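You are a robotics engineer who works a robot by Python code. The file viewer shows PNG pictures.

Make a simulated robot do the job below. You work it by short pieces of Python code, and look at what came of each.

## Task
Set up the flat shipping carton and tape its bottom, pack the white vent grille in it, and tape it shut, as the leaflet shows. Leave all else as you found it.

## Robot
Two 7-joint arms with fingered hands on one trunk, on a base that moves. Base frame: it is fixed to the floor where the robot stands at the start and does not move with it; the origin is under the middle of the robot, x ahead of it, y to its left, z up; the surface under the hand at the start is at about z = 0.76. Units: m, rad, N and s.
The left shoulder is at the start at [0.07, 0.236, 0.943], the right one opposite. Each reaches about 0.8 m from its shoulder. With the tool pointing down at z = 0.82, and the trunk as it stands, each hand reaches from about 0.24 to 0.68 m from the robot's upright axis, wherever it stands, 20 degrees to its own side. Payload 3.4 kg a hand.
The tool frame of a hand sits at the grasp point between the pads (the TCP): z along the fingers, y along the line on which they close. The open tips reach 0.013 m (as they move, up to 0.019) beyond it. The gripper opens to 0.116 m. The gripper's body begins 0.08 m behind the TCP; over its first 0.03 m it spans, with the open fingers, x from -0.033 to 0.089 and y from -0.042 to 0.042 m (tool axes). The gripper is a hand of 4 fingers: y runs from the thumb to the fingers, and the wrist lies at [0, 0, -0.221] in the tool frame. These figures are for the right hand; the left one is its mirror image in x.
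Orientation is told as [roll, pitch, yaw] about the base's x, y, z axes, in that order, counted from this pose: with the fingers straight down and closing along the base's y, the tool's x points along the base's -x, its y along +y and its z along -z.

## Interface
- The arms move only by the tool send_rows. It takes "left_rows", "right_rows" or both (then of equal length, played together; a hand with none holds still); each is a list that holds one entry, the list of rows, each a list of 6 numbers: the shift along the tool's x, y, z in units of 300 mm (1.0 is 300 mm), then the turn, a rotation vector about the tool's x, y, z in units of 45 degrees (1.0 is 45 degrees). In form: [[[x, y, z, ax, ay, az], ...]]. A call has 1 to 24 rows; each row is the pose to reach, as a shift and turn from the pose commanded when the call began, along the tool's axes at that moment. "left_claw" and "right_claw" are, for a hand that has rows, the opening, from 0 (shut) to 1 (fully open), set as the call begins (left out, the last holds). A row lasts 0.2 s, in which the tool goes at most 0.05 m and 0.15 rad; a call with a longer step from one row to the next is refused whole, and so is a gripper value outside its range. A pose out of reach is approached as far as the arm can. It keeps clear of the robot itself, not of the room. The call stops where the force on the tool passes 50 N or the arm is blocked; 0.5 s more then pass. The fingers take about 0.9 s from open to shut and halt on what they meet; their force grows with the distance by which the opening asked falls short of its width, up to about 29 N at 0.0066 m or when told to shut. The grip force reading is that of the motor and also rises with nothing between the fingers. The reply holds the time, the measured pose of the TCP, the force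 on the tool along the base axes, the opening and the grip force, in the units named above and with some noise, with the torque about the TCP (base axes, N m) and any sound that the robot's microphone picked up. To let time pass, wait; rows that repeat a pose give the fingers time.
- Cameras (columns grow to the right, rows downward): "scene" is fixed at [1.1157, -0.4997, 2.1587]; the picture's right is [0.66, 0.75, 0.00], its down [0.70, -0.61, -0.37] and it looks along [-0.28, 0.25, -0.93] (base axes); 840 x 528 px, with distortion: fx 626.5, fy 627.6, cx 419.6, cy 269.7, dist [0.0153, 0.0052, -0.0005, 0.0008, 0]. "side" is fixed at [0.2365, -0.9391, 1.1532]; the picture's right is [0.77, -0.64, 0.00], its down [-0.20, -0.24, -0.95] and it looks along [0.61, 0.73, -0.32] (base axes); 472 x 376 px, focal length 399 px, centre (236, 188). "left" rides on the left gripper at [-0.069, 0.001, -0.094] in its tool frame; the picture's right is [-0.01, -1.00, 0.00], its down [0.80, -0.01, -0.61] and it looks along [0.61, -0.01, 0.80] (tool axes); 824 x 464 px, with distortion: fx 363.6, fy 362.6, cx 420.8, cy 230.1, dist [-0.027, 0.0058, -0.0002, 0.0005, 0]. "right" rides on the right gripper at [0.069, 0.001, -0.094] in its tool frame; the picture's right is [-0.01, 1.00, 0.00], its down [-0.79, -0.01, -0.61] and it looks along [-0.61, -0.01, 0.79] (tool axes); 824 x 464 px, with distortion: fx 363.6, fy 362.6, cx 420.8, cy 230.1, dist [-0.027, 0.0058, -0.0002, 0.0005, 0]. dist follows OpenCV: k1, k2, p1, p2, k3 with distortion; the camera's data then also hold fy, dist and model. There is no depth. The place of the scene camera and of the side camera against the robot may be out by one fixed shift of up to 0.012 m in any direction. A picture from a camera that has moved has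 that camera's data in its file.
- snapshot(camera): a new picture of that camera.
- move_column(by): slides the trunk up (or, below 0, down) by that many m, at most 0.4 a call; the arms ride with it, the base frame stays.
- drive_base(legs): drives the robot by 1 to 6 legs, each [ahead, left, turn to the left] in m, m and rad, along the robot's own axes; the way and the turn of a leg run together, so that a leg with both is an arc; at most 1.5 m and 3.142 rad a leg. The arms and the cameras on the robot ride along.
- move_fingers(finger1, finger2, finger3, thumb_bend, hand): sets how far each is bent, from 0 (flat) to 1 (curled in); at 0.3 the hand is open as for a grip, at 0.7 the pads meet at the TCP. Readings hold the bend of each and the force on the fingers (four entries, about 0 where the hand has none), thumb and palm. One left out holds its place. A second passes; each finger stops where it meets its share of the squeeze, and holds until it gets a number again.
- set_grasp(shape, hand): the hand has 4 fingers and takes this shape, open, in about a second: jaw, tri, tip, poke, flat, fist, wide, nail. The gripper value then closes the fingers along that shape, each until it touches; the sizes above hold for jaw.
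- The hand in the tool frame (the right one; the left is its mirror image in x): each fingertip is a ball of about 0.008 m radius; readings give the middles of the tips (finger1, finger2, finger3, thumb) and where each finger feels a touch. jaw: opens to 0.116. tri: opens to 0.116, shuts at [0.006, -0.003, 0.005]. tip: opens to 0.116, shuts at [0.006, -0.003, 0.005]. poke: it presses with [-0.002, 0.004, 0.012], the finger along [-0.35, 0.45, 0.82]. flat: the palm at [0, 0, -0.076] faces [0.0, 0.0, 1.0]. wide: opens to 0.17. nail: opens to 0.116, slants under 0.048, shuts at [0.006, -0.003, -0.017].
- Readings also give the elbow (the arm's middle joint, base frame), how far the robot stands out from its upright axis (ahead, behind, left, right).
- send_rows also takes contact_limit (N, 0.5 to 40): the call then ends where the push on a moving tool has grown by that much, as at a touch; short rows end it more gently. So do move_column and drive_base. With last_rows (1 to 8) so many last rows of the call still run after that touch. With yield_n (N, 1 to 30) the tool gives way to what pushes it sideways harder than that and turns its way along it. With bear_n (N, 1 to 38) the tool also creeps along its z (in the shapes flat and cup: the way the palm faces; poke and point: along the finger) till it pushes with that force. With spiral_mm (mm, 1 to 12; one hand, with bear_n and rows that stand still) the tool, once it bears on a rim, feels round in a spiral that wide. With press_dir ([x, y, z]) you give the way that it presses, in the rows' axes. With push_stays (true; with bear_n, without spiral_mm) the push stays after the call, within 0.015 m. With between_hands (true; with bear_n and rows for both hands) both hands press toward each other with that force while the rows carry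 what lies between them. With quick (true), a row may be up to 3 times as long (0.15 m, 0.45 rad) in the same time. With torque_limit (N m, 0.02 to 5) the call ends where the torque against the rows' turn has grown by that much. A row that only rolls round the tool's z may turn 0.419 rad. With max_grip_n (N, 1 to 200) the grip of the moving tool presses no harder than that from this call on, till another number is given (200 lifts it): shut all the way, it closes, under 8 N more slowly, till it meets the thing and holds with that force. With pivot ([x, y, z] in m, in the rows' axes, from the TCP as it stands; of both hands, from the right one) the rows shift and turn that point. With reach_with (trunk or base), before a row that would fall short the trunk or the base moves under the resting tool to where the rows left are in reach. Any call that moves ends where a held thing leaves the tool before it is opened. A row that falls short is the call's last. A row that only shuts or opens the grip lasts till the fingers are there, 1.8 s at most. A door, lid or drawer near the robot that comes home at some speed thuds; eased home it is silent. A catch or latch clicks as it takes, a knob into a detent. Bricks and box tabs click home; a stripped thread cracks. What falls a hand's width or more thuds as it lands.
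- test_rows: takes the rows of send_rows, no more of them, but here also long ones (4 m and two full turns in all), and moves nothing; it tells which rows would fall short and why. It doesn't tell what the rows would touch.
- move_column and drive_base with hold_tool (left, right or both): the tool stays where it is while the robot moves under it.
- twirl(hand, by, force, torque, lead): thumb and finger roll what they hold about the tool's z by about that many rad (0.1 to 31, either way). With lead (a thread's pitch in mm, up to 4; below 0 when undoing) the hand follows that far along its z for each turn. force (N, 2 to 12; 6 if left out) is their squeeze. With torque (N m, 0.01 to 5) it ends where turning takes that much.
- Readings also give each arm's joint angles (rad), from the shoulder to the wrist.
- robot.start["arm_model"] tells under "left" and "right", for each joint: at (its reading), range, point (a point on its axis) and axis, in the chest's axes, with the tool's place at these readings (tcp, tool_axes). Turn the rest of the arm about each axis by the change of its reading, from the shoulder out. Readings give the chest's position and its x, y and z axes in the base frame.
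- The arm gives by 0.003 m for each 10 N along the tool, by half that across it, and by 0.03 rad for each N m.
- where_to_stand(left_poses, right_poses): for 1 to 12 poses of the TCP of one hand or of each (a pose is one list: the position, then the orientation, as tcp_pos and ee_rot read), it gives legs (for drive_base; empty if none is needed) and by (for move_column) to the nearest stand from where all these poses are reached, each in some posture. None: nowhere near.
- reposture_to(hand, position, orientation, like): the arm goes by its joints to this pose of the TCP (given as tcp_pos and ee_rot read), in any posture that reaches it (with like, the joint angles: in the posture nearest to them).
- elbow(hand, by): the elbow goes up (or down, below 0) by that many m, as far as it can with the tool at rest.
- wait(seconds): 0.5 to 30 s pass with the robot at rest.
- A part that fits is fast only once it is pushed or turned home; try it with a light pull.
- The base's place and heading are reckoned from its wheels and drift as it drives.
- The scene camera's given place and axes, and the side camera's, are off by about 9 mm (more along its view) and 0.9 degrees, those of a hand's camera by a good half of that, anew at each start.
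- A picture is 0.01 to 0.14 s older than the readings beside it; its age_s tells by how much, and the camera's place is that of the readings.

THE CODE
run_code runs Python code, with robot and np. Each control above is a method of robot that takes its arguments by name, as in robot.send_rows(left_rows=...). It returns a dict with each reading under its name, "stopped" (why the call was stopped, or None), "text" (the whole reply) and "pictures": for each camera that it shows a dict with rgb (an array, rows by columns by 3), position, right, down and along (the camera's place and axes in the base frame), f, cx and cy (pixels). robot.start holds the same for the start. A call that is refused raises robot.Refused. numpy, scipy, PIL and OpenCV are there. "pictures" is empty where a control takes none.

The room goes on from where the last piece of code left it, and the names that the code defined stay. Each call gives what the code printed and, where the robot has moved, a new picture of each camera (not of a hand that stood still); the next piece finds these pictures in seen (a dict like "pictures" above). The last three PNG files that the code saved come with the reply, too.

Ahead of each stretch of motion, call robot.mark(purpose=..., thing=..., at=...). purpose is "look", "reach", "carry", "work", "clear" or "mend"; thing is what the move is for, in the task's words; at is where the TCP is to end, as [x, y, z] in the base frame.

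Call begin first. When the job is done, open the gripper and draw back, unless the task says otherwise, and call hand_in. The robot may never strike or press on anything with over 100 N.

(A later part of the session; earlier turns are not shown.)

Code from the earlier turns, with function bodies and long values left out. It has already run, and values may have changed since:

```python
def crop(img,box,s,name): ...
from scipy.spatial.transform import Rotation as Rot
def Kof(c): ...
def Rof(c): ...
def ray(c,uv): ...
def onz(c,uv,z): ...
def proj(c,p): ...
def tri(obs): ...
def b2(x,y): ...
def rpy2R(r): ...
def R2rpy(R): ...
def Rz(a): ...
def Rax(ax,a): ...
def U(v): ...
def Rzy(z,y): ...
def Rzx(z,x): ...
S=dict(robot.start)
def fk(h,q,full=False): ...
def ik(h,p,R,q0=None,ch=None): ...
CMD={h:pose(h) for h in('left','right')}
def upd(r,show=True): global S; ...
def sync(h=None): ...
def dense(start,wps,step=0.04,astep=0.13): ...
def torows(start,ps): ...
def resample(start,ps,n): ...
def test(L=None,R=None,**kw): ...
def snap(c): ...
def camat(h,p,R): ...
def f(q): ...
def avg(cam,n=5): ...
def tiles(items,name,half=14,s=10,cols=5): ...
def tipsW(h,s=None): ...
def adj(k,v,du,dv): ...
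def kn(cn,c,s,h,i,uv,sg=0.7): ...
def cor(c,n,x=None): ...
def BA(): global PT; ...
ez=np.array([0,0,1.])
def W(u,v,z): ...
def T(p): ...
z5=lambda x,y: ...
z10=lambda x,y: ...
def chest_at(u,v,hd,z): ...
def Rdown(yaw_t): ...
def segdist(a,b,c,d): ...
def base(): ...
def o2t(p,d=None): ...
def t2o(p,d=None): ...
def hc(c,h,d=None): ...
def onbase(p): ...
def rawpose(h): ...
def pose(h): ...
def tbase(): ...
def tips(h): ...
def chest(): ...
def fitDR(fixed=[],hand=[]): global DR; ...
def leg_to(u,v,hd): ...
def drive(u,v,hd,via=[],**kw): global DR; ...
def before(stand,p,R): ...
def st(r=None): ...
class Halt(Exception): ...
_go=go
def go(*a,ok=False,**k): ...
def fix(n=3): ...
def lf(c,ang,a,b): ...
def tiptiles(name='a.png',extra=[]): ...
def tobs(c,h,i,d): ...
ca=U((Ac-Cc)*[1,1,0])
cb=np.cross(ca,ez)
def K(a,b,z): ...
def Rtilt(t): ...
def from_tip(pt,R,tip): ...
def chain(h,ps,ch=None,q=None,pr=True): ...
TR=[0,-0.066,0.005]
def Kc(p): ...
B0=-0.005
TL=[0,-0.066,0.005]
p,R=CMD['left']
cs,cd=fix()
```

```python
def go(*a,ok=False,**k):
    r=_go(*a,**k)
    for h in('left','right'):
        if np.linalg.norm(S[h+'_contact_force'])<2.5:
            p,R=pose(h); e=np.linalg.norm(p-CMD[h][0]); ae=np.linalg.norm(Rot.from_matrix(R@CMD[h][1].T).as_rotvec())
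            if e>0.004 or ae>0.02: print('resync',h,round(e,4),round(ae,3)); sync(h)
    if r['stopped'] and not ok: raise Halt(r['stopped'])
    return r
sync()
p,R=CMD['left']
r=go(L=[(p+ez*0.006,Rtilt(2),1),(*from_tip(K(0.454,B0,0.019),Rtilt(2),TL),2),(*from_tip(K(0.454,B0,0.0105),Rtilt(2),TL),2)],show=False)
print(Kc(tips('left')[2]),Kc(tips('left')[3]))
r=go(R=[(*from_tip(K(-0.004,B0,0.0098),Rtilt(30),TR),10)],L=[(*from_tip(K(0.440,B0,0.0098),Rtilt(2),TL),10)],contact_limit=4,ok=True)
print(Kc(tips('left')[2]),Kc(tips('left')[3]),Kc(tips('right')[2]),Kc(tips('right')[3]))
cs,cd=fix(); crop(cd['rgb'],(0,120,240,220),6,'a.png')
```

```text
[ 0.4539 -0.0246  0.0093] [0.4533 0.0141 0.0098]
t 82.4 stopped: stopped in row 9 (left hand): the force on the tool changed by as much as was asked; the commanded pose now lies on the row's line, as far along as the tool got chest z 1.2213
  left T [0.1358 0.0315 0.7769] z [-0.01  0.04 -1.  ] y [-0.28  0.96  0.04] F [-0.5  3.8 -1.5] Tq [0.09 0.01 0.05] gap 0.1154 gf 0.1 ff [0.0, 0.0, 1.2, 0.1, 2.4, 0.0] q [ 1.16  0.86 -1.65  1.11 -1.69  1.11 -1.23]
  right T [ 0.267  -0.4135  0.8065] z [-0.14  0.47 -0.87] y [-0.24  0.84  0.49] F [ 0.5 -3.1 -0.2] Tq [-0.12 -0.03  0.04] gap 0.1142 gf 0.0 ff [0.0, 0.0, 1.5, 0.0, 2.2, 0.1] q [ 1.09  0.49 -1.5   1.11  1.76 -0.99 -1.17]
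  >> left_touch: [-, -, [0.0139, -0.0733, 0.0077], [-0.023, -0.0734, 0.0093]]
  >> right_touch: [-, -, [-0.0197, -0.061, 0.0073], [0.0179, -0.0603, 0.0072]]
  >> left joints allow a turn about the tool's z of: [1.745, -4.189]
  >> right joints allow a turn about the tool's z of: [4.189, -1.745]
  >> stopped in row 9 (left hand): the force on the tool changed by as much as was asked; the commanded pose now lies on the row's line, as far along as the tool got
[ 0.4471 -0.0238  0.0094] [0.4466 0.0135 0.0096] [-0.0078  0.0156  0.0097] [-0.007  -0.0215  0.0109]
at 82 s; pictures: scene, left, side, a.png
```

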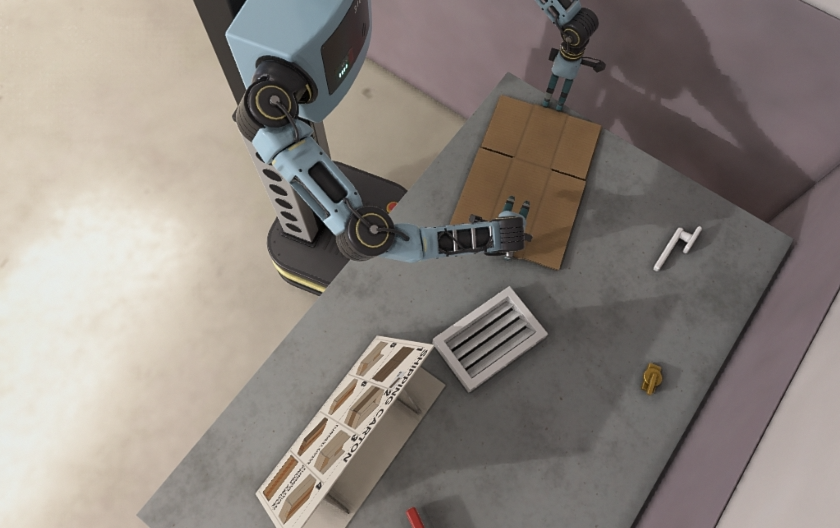

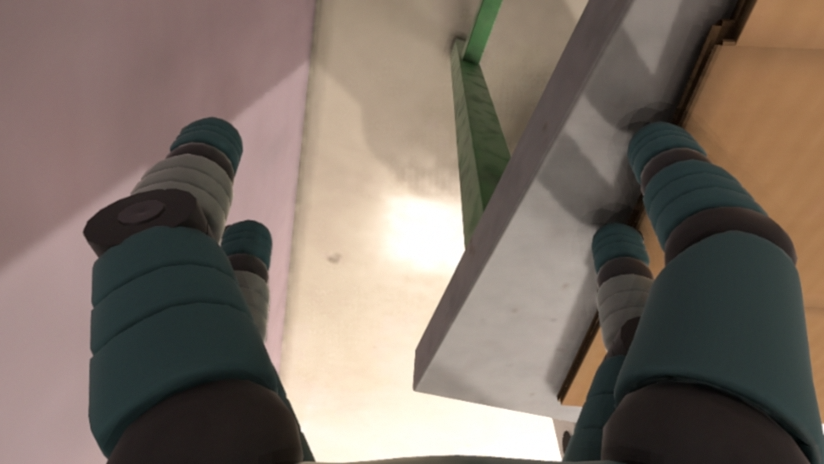

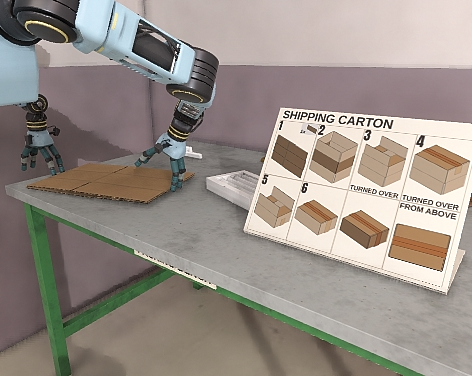

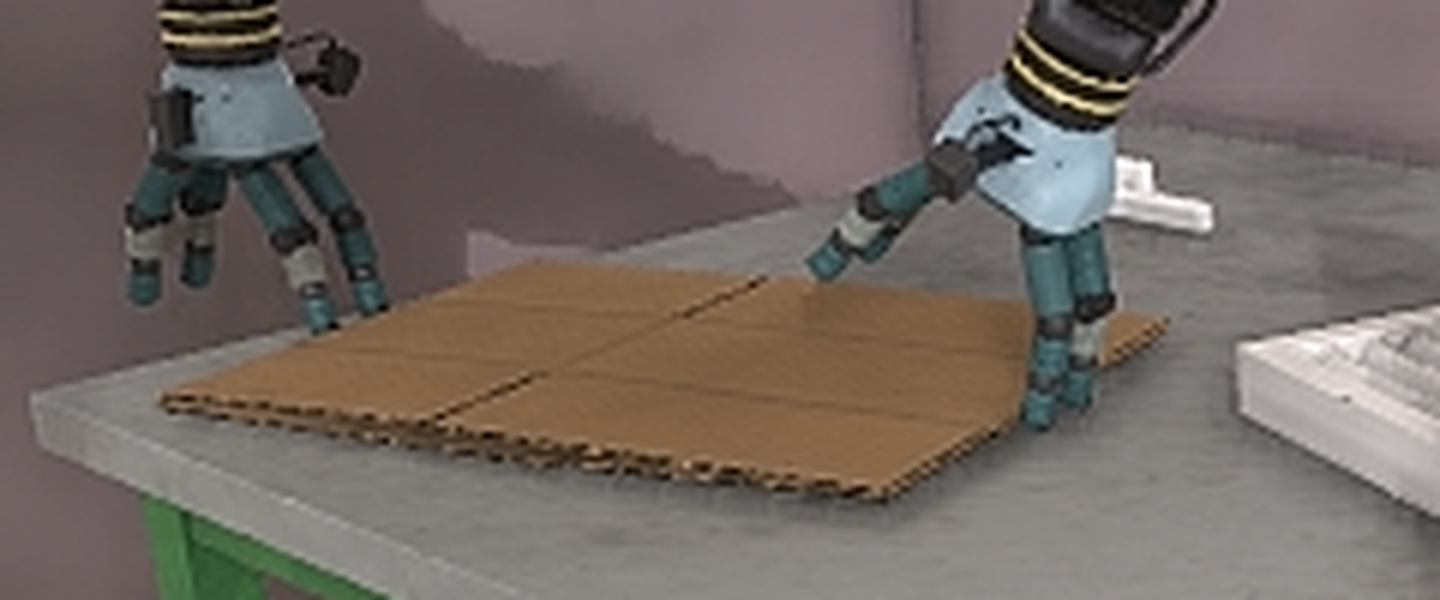

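```python
WW=0.176; th0=np.radians(2.5)
def opn(thd,extra=0.003,h=0.0):
    th=np.radians(thd)
    zr=0.010+WW*(np.sin(th)-np.sin(th0))-h
    al=0.447-WW*(np.cos(th0)-np.cos(th))-extra
    return from_tip(K(al,B0,0.0102),Rtilt(2),TL),from_tip(K(-0.0074+0.21*h*(1 if thd<75 else 0),B0,zr),Rtilt(30),TR)
ps=[opn(t,e) for t,e in zip(np.linspace(4,25,10),np.linspace(0.001,0.004,10))]
r=go(L=[(*p[0],1) for p in ps],R=[(*p[1],1) for p in ps],contact_limit=18,ok=True)
cs,cd=fix(); crop(cd['rgb'],(0,100,240,220),6,'a.png')
```

```text
t 85.7 stopped: None chest z 1.2214
  left T [0.1388 0.0141 0.7779] z [-0.01  0.03 -1.  ] y [-0.28  0.96  0.04] F [-1.3  9.  -0.2] Tq [0.1  0.06 0.08] gap 0.115 gf 0.1 ff [0.0, 0.1, 4.0, 0.1, 4.5, 0.0] q [ 1.17  0.84 -1.66  1.14 -1.7   1.12 -1.19]
  right T [ 0.2644 -0.4173  0.8748] z [-0.13  0.48 -0.87] y [-0.24  0.83  0.5 ] F [ 1.9 -7.2  1.1] Tq [-0.36 -0.1   0.03] gap 0.116 gf 0.1 ff [0.0, 0.1, 3.0, 0.0, 5.0, 0.0] q [ 1.18  0.6  -1.46  1.32  1.73 -1.07 -1.03]
  >> left_touch: [-, -, [0.0136, -0.0743, 0.0096], [-0.0229, -0.0729, 0.0084]]
  >> right_touch: [-, -, [-0.0196, -0.0615, 0.0092], [0.0182, -0.0622, 0.0088]]
  >> left joints allow a turn about the tool's z of: [1.745, -4.189]
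  >> right joints allow a turn about the tool's z of: [4.538, -1.92]
at 86 s; pictures: scene, right, left, side, a.png
```

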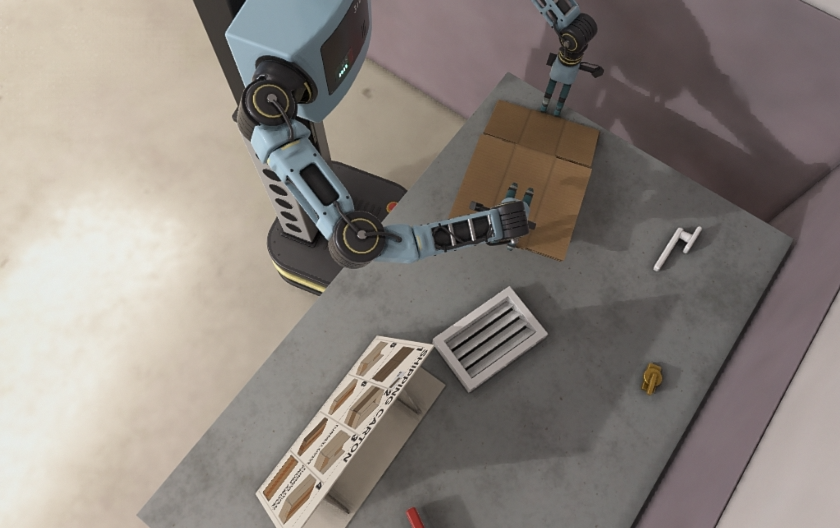

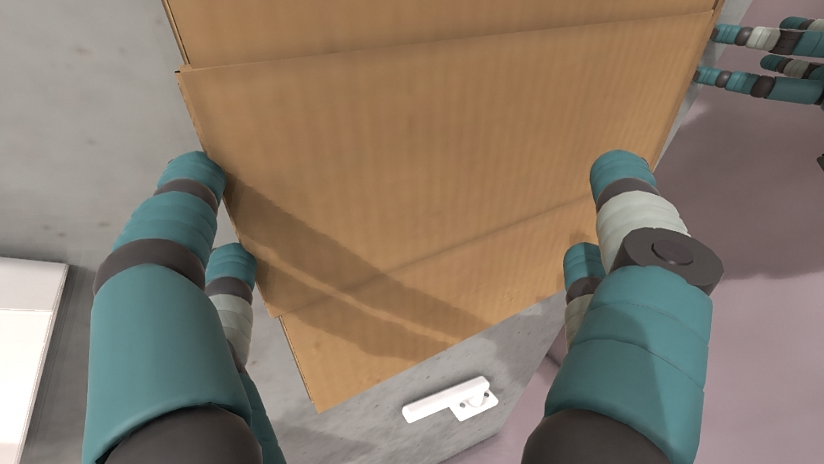

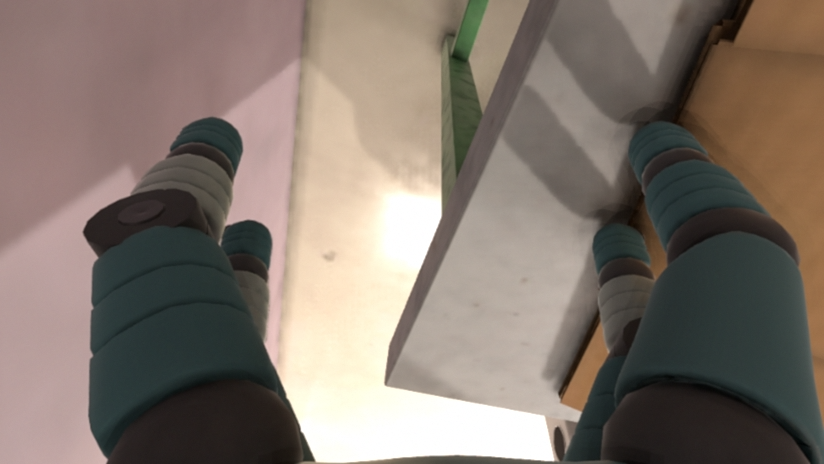

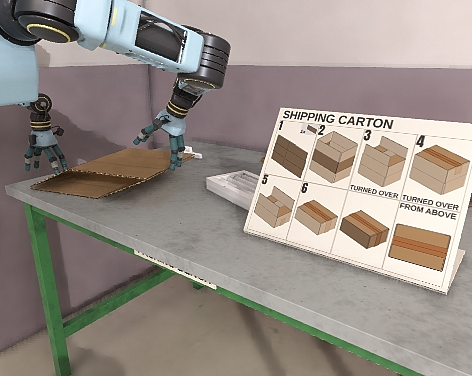

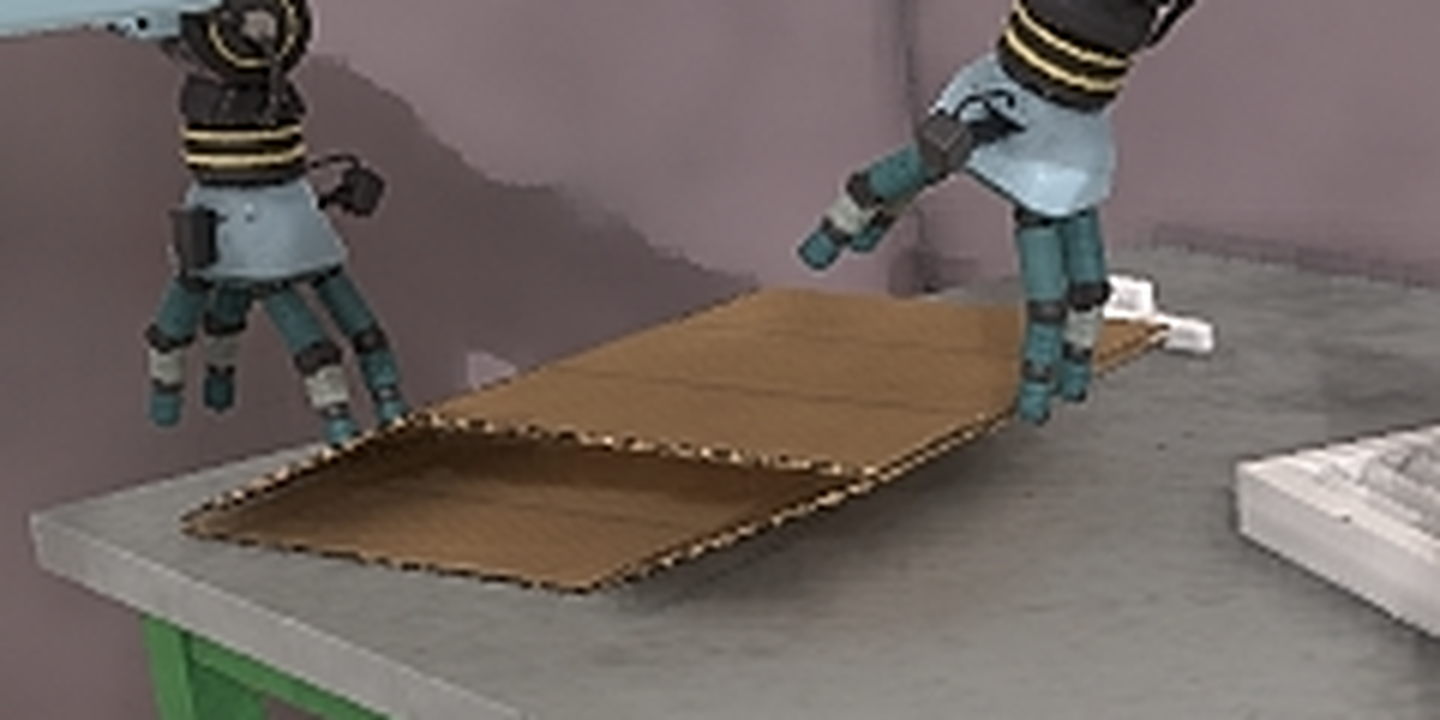

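```python
ps=[opn(t,e,h) for t,e,h in zip(np.linspace(28,65,12),np.linspace(0.0035,0.0,12),np.linspace(0,0.012,12))]
r=go(L=[(*p[0],1) for p in ps],R=[(*p[1],1) for p in ps],ok=True)
cs,cd=fix(); crop(cd['rgb'],(0,70,240,220),6,'a.png')
```

```text
t 88.8 stopped: None chest z 1.2206
  left T [ 0.1594 -0.0569  0.7814] z [-0.01  0.03 -1.  ] y [-0.28  0.96  0.03] F [-7.  21.8  8.9] Tq [-0.33 -0.11  0.03] gap 0.1143 gf 0.1 ff [0.0, 0.0, 11.7, 0.0, 12.9, 0.1] q [ 1.18  0.74 -1.66  1.22 -1.76  1.16 -1.  ]
  right T [ 0.2636 -0.4148  0.9558] z [-0.12  0.45 -0.88] y [-0.25  0.85  0.47] F [  3.4 -13.1  15.9] Tq [-1.46 -0.27  0.01] gap 0.116 gf 0.1 ff [0.0, 0.1, 7.7, 0.1, 14.2, 0.1] q [ 1.33  0.64 -1.44  1.43  1.76 -1.2  -0.9 ]
  >> left_touch: [-, -, [0.0181, -0.0691, 0.0109], [-0.0193, -0.0705, 0.0097]]
  >> right_touch: [-, -, [-0.0188, -0.0654, 0.0101], [0.0181, -0.0666, 0.01]]
  >> left joints allow a turn about the tool's z of: [1.92, -4.014]
  >> right joints allow a turn about the tool's z of: [4.014, -2.094]
at 89 s; pictures: scene, right, left, side, a.png
```

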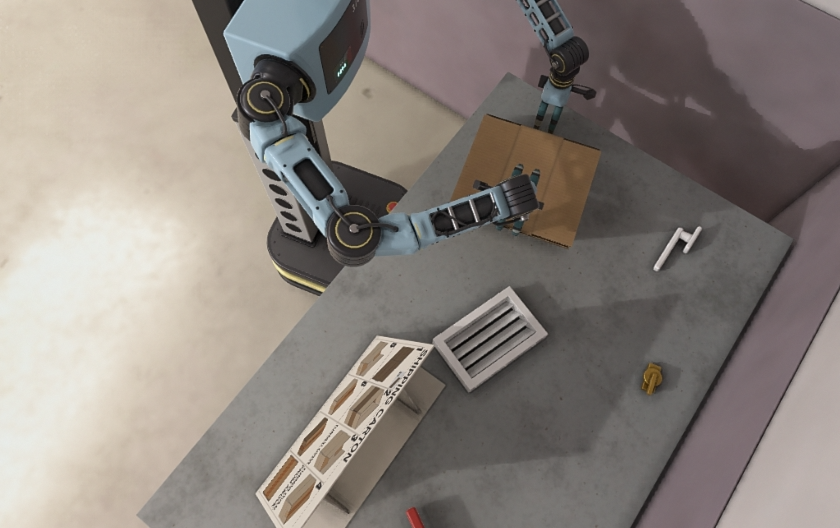

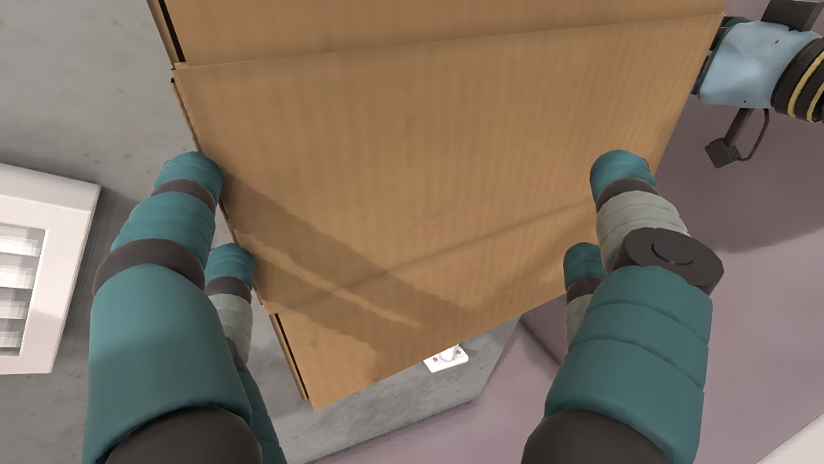

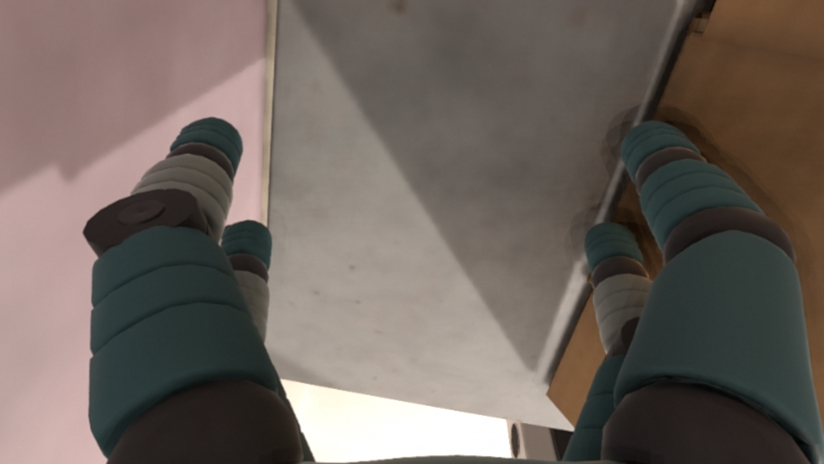

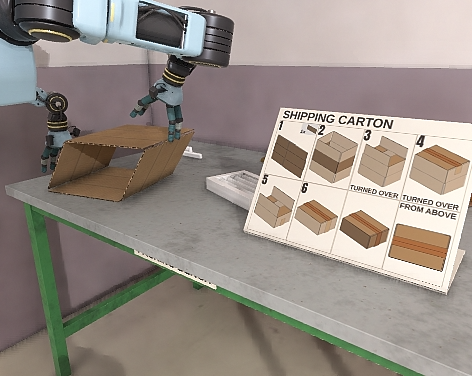

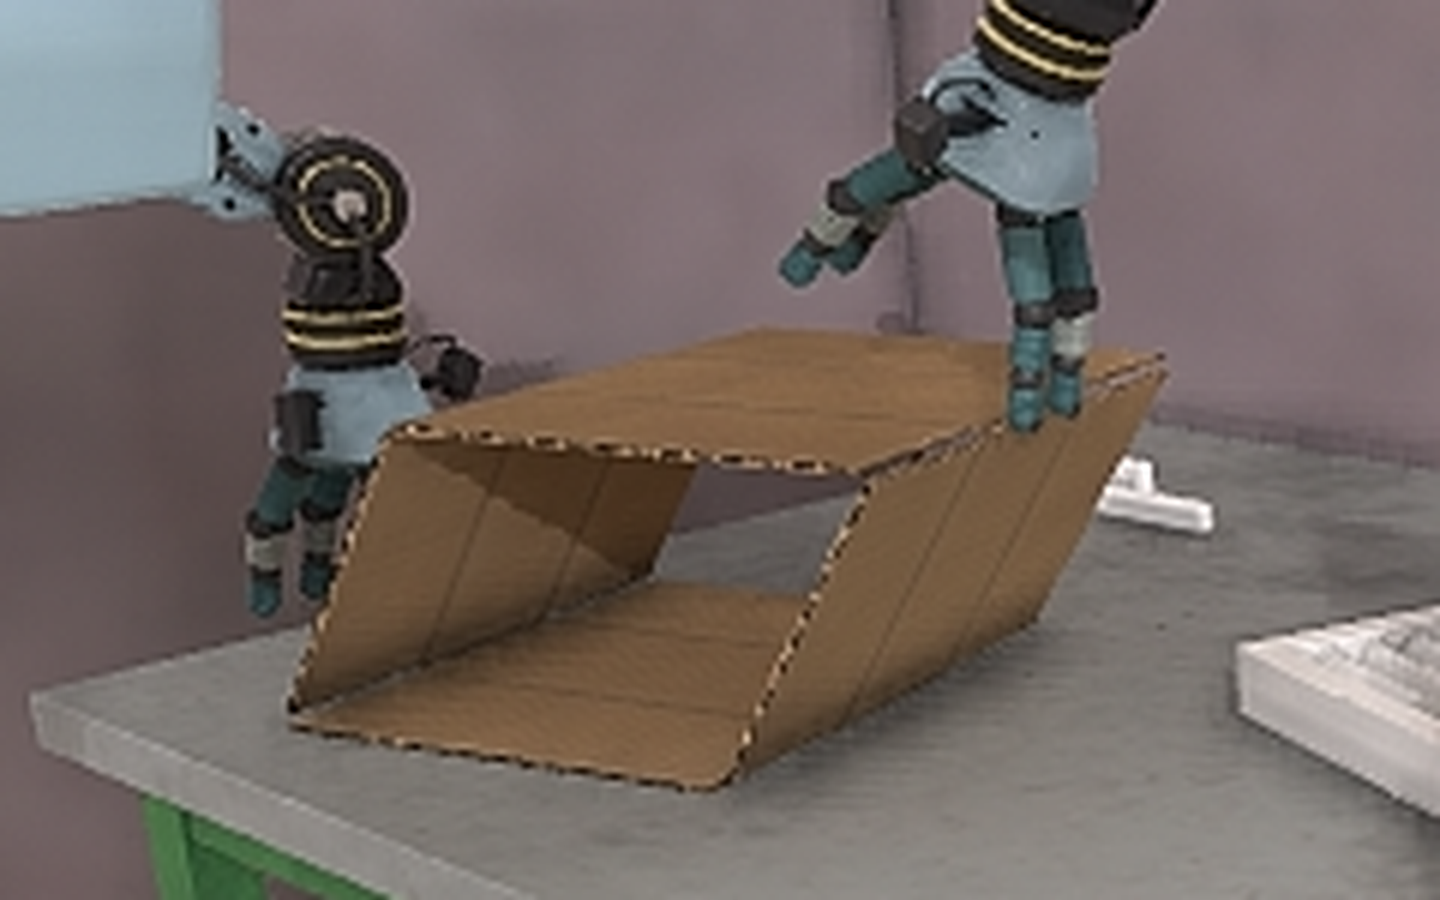

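```python
z6=lambda x,y:(x/6-.5,70+y/6-.5)
def onplane(c,uv,p0,n):
    o,d=ray(c,uv); return o+d*((np.array(p0)-o)@n)/(d@n)
for k,v in {'A':(290,718),'B':(390,430),'C':(868,478),'D':(725,790)}.items(): print(k,Kc(onplane(cd,z6(*v),K(0,-0.146,0),cb)))
print(Kc(tips('left')[2]),Kc(tips('left')[3]),Kc(tips('right')[2]),Kc(tips('right')[3]),S['right_fingertips'],S['left_fingertips'])
print(Kc(CMD['left'][0]+CMD['left'][1]@TL),Kc(CMD['right'][0]+CMD['right'][1]@TR))
for a,b in[((486.5,114),z6(390,430)),((569,247.5),z6(1165,357))]:
    t=tri([(cs,a),(cd,b)]); print(Kc(t[0]),t[1])
```

```text
A [ 0.3413 -0.146   0.0083]
B [ 0.2507 -0.146   0.1589]
C [-0.0062 -0.146   0.1568]
D [ 0.0847 -0.146   0.004 ]
[ 0.3575 -0.0256  0.0151] [0.3576 0.0121 0.0147] [-0.0089  0.0124  0.1607] [-0.0087 -0.0247  0.1597] [[0.0187, 0.066, 0.0051], [-0.0183, 0.0672, 0.0048], [-0.0192, -0.0668, 0.0045], [0.0179, -0.067, 0.0052]] [[-0.019, 0.0669, 0.0047], [0.0184, 0.0662, 0.0048], [0.019, -0.0634, 0.0046], [-0.0187, -0.0634, 0.0049]]
[ 0.3455 -0.005   0.0102] [-0.0049 -0.005   0.1498]
[ 0.259  -0.1378  0.1567] [0.0001, 0.0001]
[-0.0046  0.1344  0.1589] [0.0007, 0.0007]
at 89 s; pictures: none, as the robot has not moved
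```

```python
def opn2(thd,dz):
    th=np.radians(thd); t6=np.radians(60)
    return from_tip(K(0.353-0.178*(np.cos(t6)-np.cos(th)),B0,0.0105),Rtilt(2),TL),from_tip(K(-0.008,B0,0.157+0.178*(np.sin(th)-np.sin(t6))-dz),Rtilt(30),TR)
ps=[opn2(t,d) for t,d in zip(np.linspace(63,100,12),np.linspace(0,0.002,12))]
r=go(L=[(*p[0],1) for p in ps],R=[(*p[1],1) for p in ps],ok=True)
cs,cd=fix(); crop(cd['rgb'],(0,70,240,220),6,'a.png')
```

```text
t 91.8 stopped: None chest z 1.22
  left T [ 0.1947 -0.1741  0.7775] z [-0.    0.02 -1.  ] y [-0.28  0.96  0.02] F [-1.9  8.2 -3.6] Tq [-0.64 -0.16 -0.01] gap 0.1161 gf 0.1 ff [0.0, 0.0, 2.5, 0.0, 2.0, 0.1] q [ 1.18  0.49 -1.67  1.19 -1.82  1.2  -0.77]
  right T [ 0.2641 -0.4172  0.9753] z [-0.13  0.48 -0.87] y [-0.24  0.83  0.5 ] F [ 2.1 -7.6  1.1] Tq [-0.33 -0.11 -0.02] gap 0.116 gf 0.0 ff [0.1, 0.0, 4.0, 0.0, 4.0, 0.0] q [ 1.35  0.67 -1.4   1.46  1.78 -1.22 -0.9 ]
  >> left_touch: [-, -, [0.0192, -0.0622, -0.0446], [-0.0186, -0.0622, -0.0455]]
  >> right_touch: [-, -, [-0.0189, -0.065, 0.0075], [0.0181, -0.0649, 0.0074]]
  >> left joints allow a turn about the tool's z of: [2.094, -3.84]
  >> right joints allow a turn about the tool's z of: [4.014, -2.094]
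at 92 s; pictures: scene, right, left, side, a.png
```

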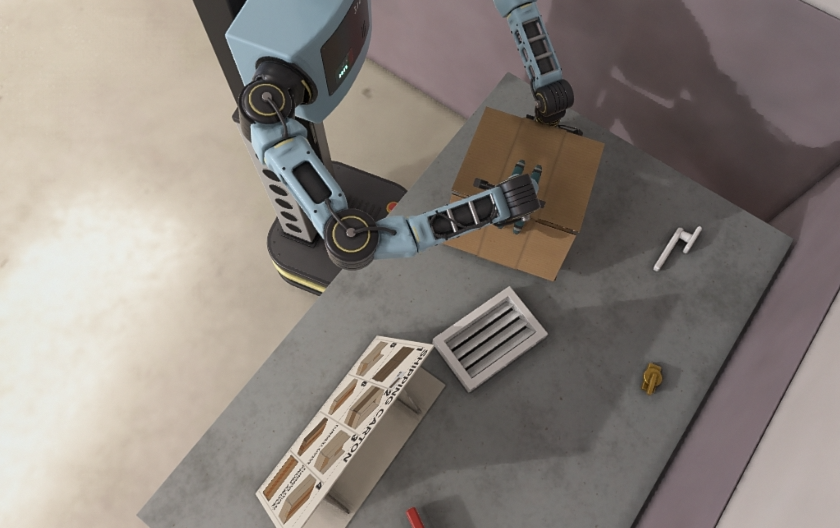

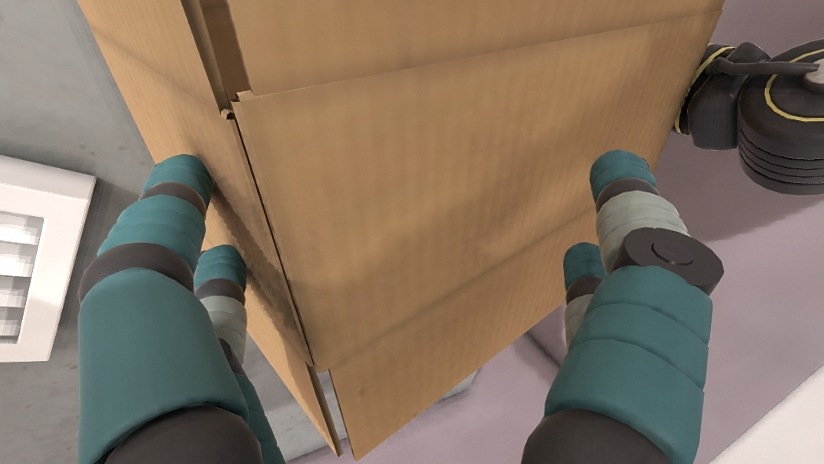

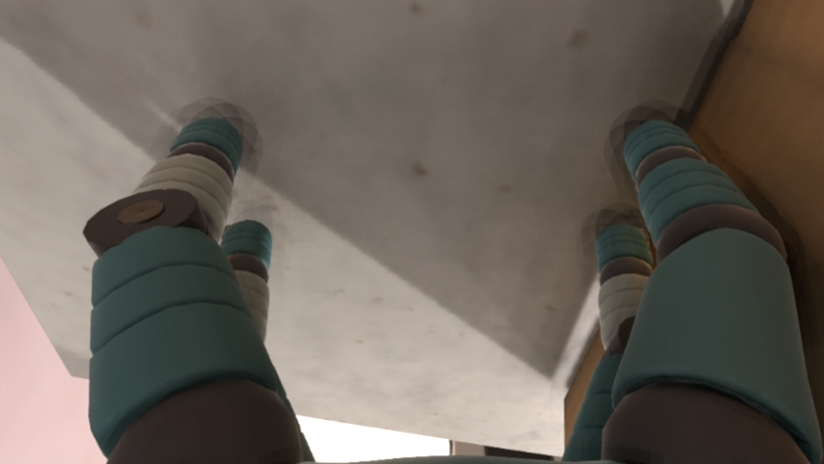

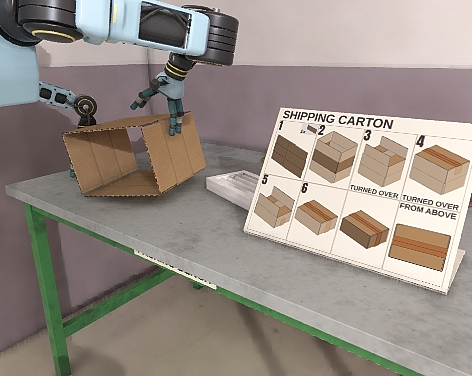

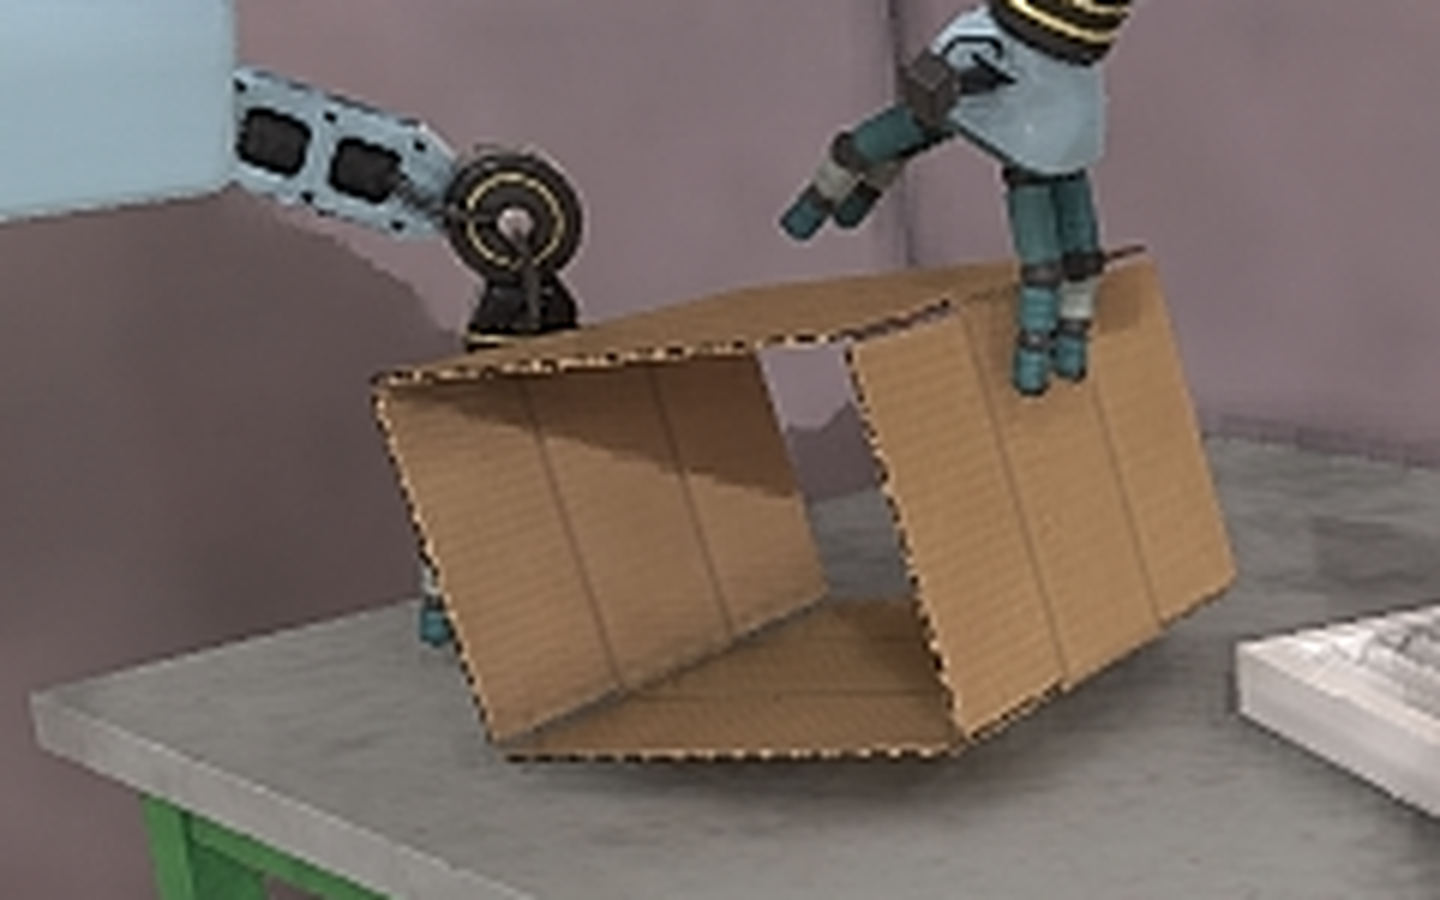

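```python
def quad(pts,b=-0.146):
    Q={k:Kc(onplane(cd,z6(*v),K(0,b,0),cb)) for k,v in pts.items()}
    for k,v in Q.items(): print(k,v)
    an=lambda a,b:np.degrees(np.arctan2(Q[b][2]-Q[a][2],-(Q[b][0]-Q[a][0])))
    print('AB',an('A','B'),'DC',an('D','C'),'AD',an('A','D'),'BC',an('B','C'))
quad({'A':(503,752),'B':(376,383),'C':(848,338),'D':(960,748)})
p,R=CMD['right']
r=go(R=[(p-ez*0.034-ca*0.003,R,6)],ok=True)
cs,cd=fix(); crop(cd['rgb'],(0,70,240,220),6,'a.png')
```

```text
A [ 0.2107 -0.146   0.0068]
B [ 0.2548 -0.146   0.1804]
C [-0.0021 -0.146   0.2158]
D [-0.0418 -0.146   0.04  ]
AB 104.27461983369004 DC 102.73678113869425 AD 7.507095826321942 BC 7.8616327740340415
t 93.7 stopped: None chest z 1.2215
  left T [ 0.1934 -0.1717  0.7779] z [-0.    0.01 -1.  ] y [-0.28  0.96  0.01] F [-2.  10.2 -2. ] Tq [-0.97 -0.26  0.05] gap 0.1161 gf 0.0 ff [0.1, 0.0, 1.9, 0.0, 2.5, 0.0] q [ 1.18  0.5  -1.66  1.19 -1.81  1.19 -0.78]
  right T [ 0.2665 -0.4211  0.9391] z [-0.13  0.48 -0.87] y [-0.25  0.83  0.49] F [ 2.7 -9.7  0.5] Tq [-0.34 -0.11  0.04] gap 0.116 gf 0.0 ff [0.0, 0.0, 4.4, 0.1, 5.6, 0.0] q [ 1.3   0.66 -1.44  1.42  1.77 -1.16 -0.95]
  >> left_touch: [-, -, [0.0196, -0.061, -0.045], [-0.0184, -0.0669, -0.024]]
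  >> right_touch: [-, -, [-0.0191, -0.0622, 0.0088], [0.0194, -0.0617, 0.009]]
  >> right joints allow a turn about the tool's z of: [4.014, -1.92]
at 94 s; pictures: scene, right, side, a.png
```

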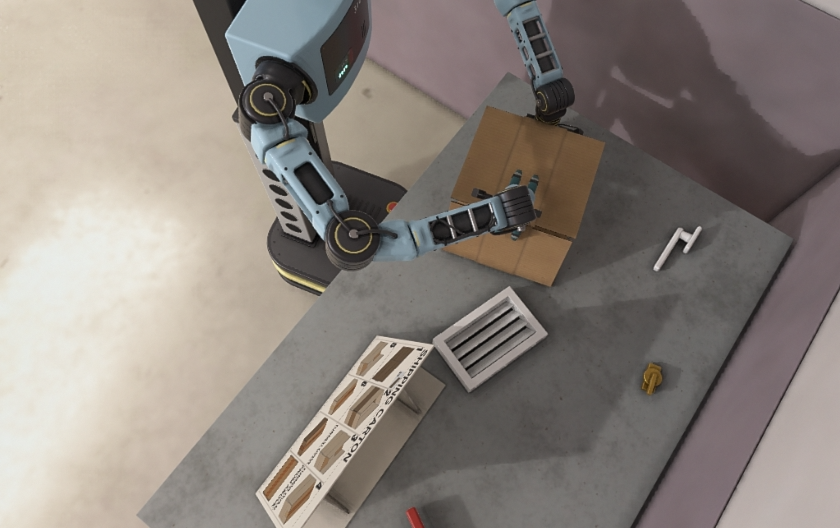

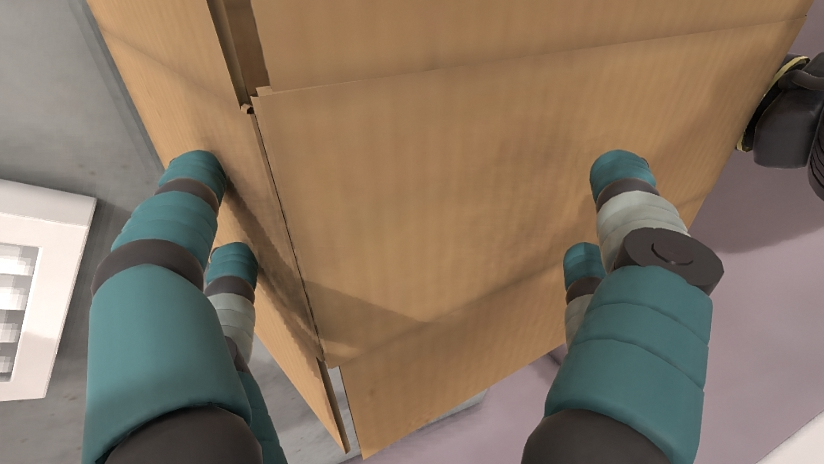

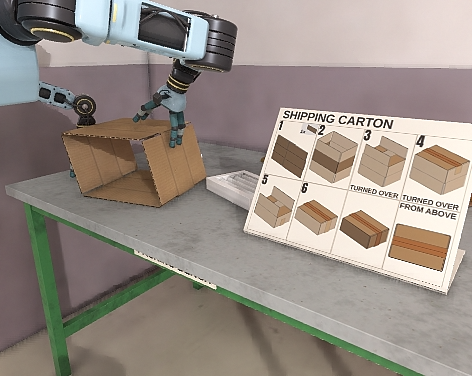

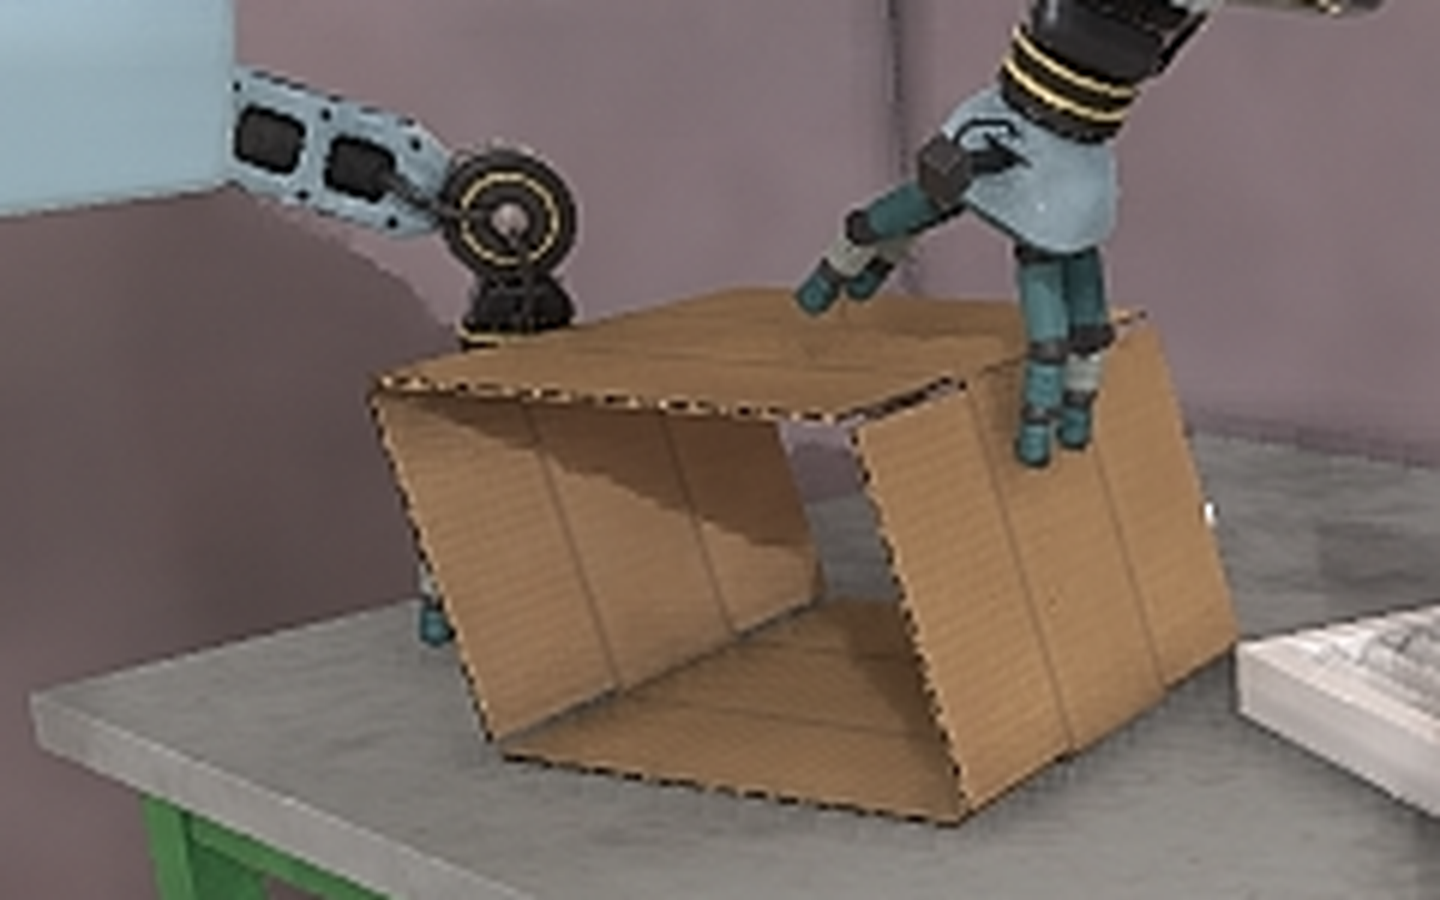

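```python
robot.mark(purpose='clear',thing='carton',at=list(CMD['right'][0]-ca*0.06))
p,R=CMD['right']
r=go(R=[(p-ca*0.06+ez*0.008,R,6)],ok=True)
cs,cd=fix(); crop(cd['rgb'],(0,70,240,220),6,'a.png')
```

```text
t 96.3 stopped: None chest z 1.2215
  left T [ 0.1951 -0.1756  0.7778] z [-0.01  0.03 -1.  ] y [-0.28  0.96  0.03] F [ 0.2 -0.  -0.4] Tq [ 0.02 -0.    0.  ] gap 0.1161 gf 0.0 ff [0.0, 0.0, 0.0, 0.0, 0.0, 0.0] q [ 1.18  0.48 -1.67  1.18 -1.83  1.21 -0.76]
  right T [ 0.2811 -0.4748  0.9481] z [-0.14  0.49 -0.86] y [-0.24  0.83  0.51] F [-0.4 -0.6 -0.5] Tq [-0.   -0.02  0.01] gap 0.1157 gf 0.0 ff [0.0, 0.0, 0.3, 0.1, 0.3, 0.0] q [ 1.28  0.78 -1.39  1.43  1.82 -1.22 -1.06]
  >> right joints allow a turn about the tool's z of: [4.189, -1.92]
at 96 s; pictures: scene, right, side, a.png
```

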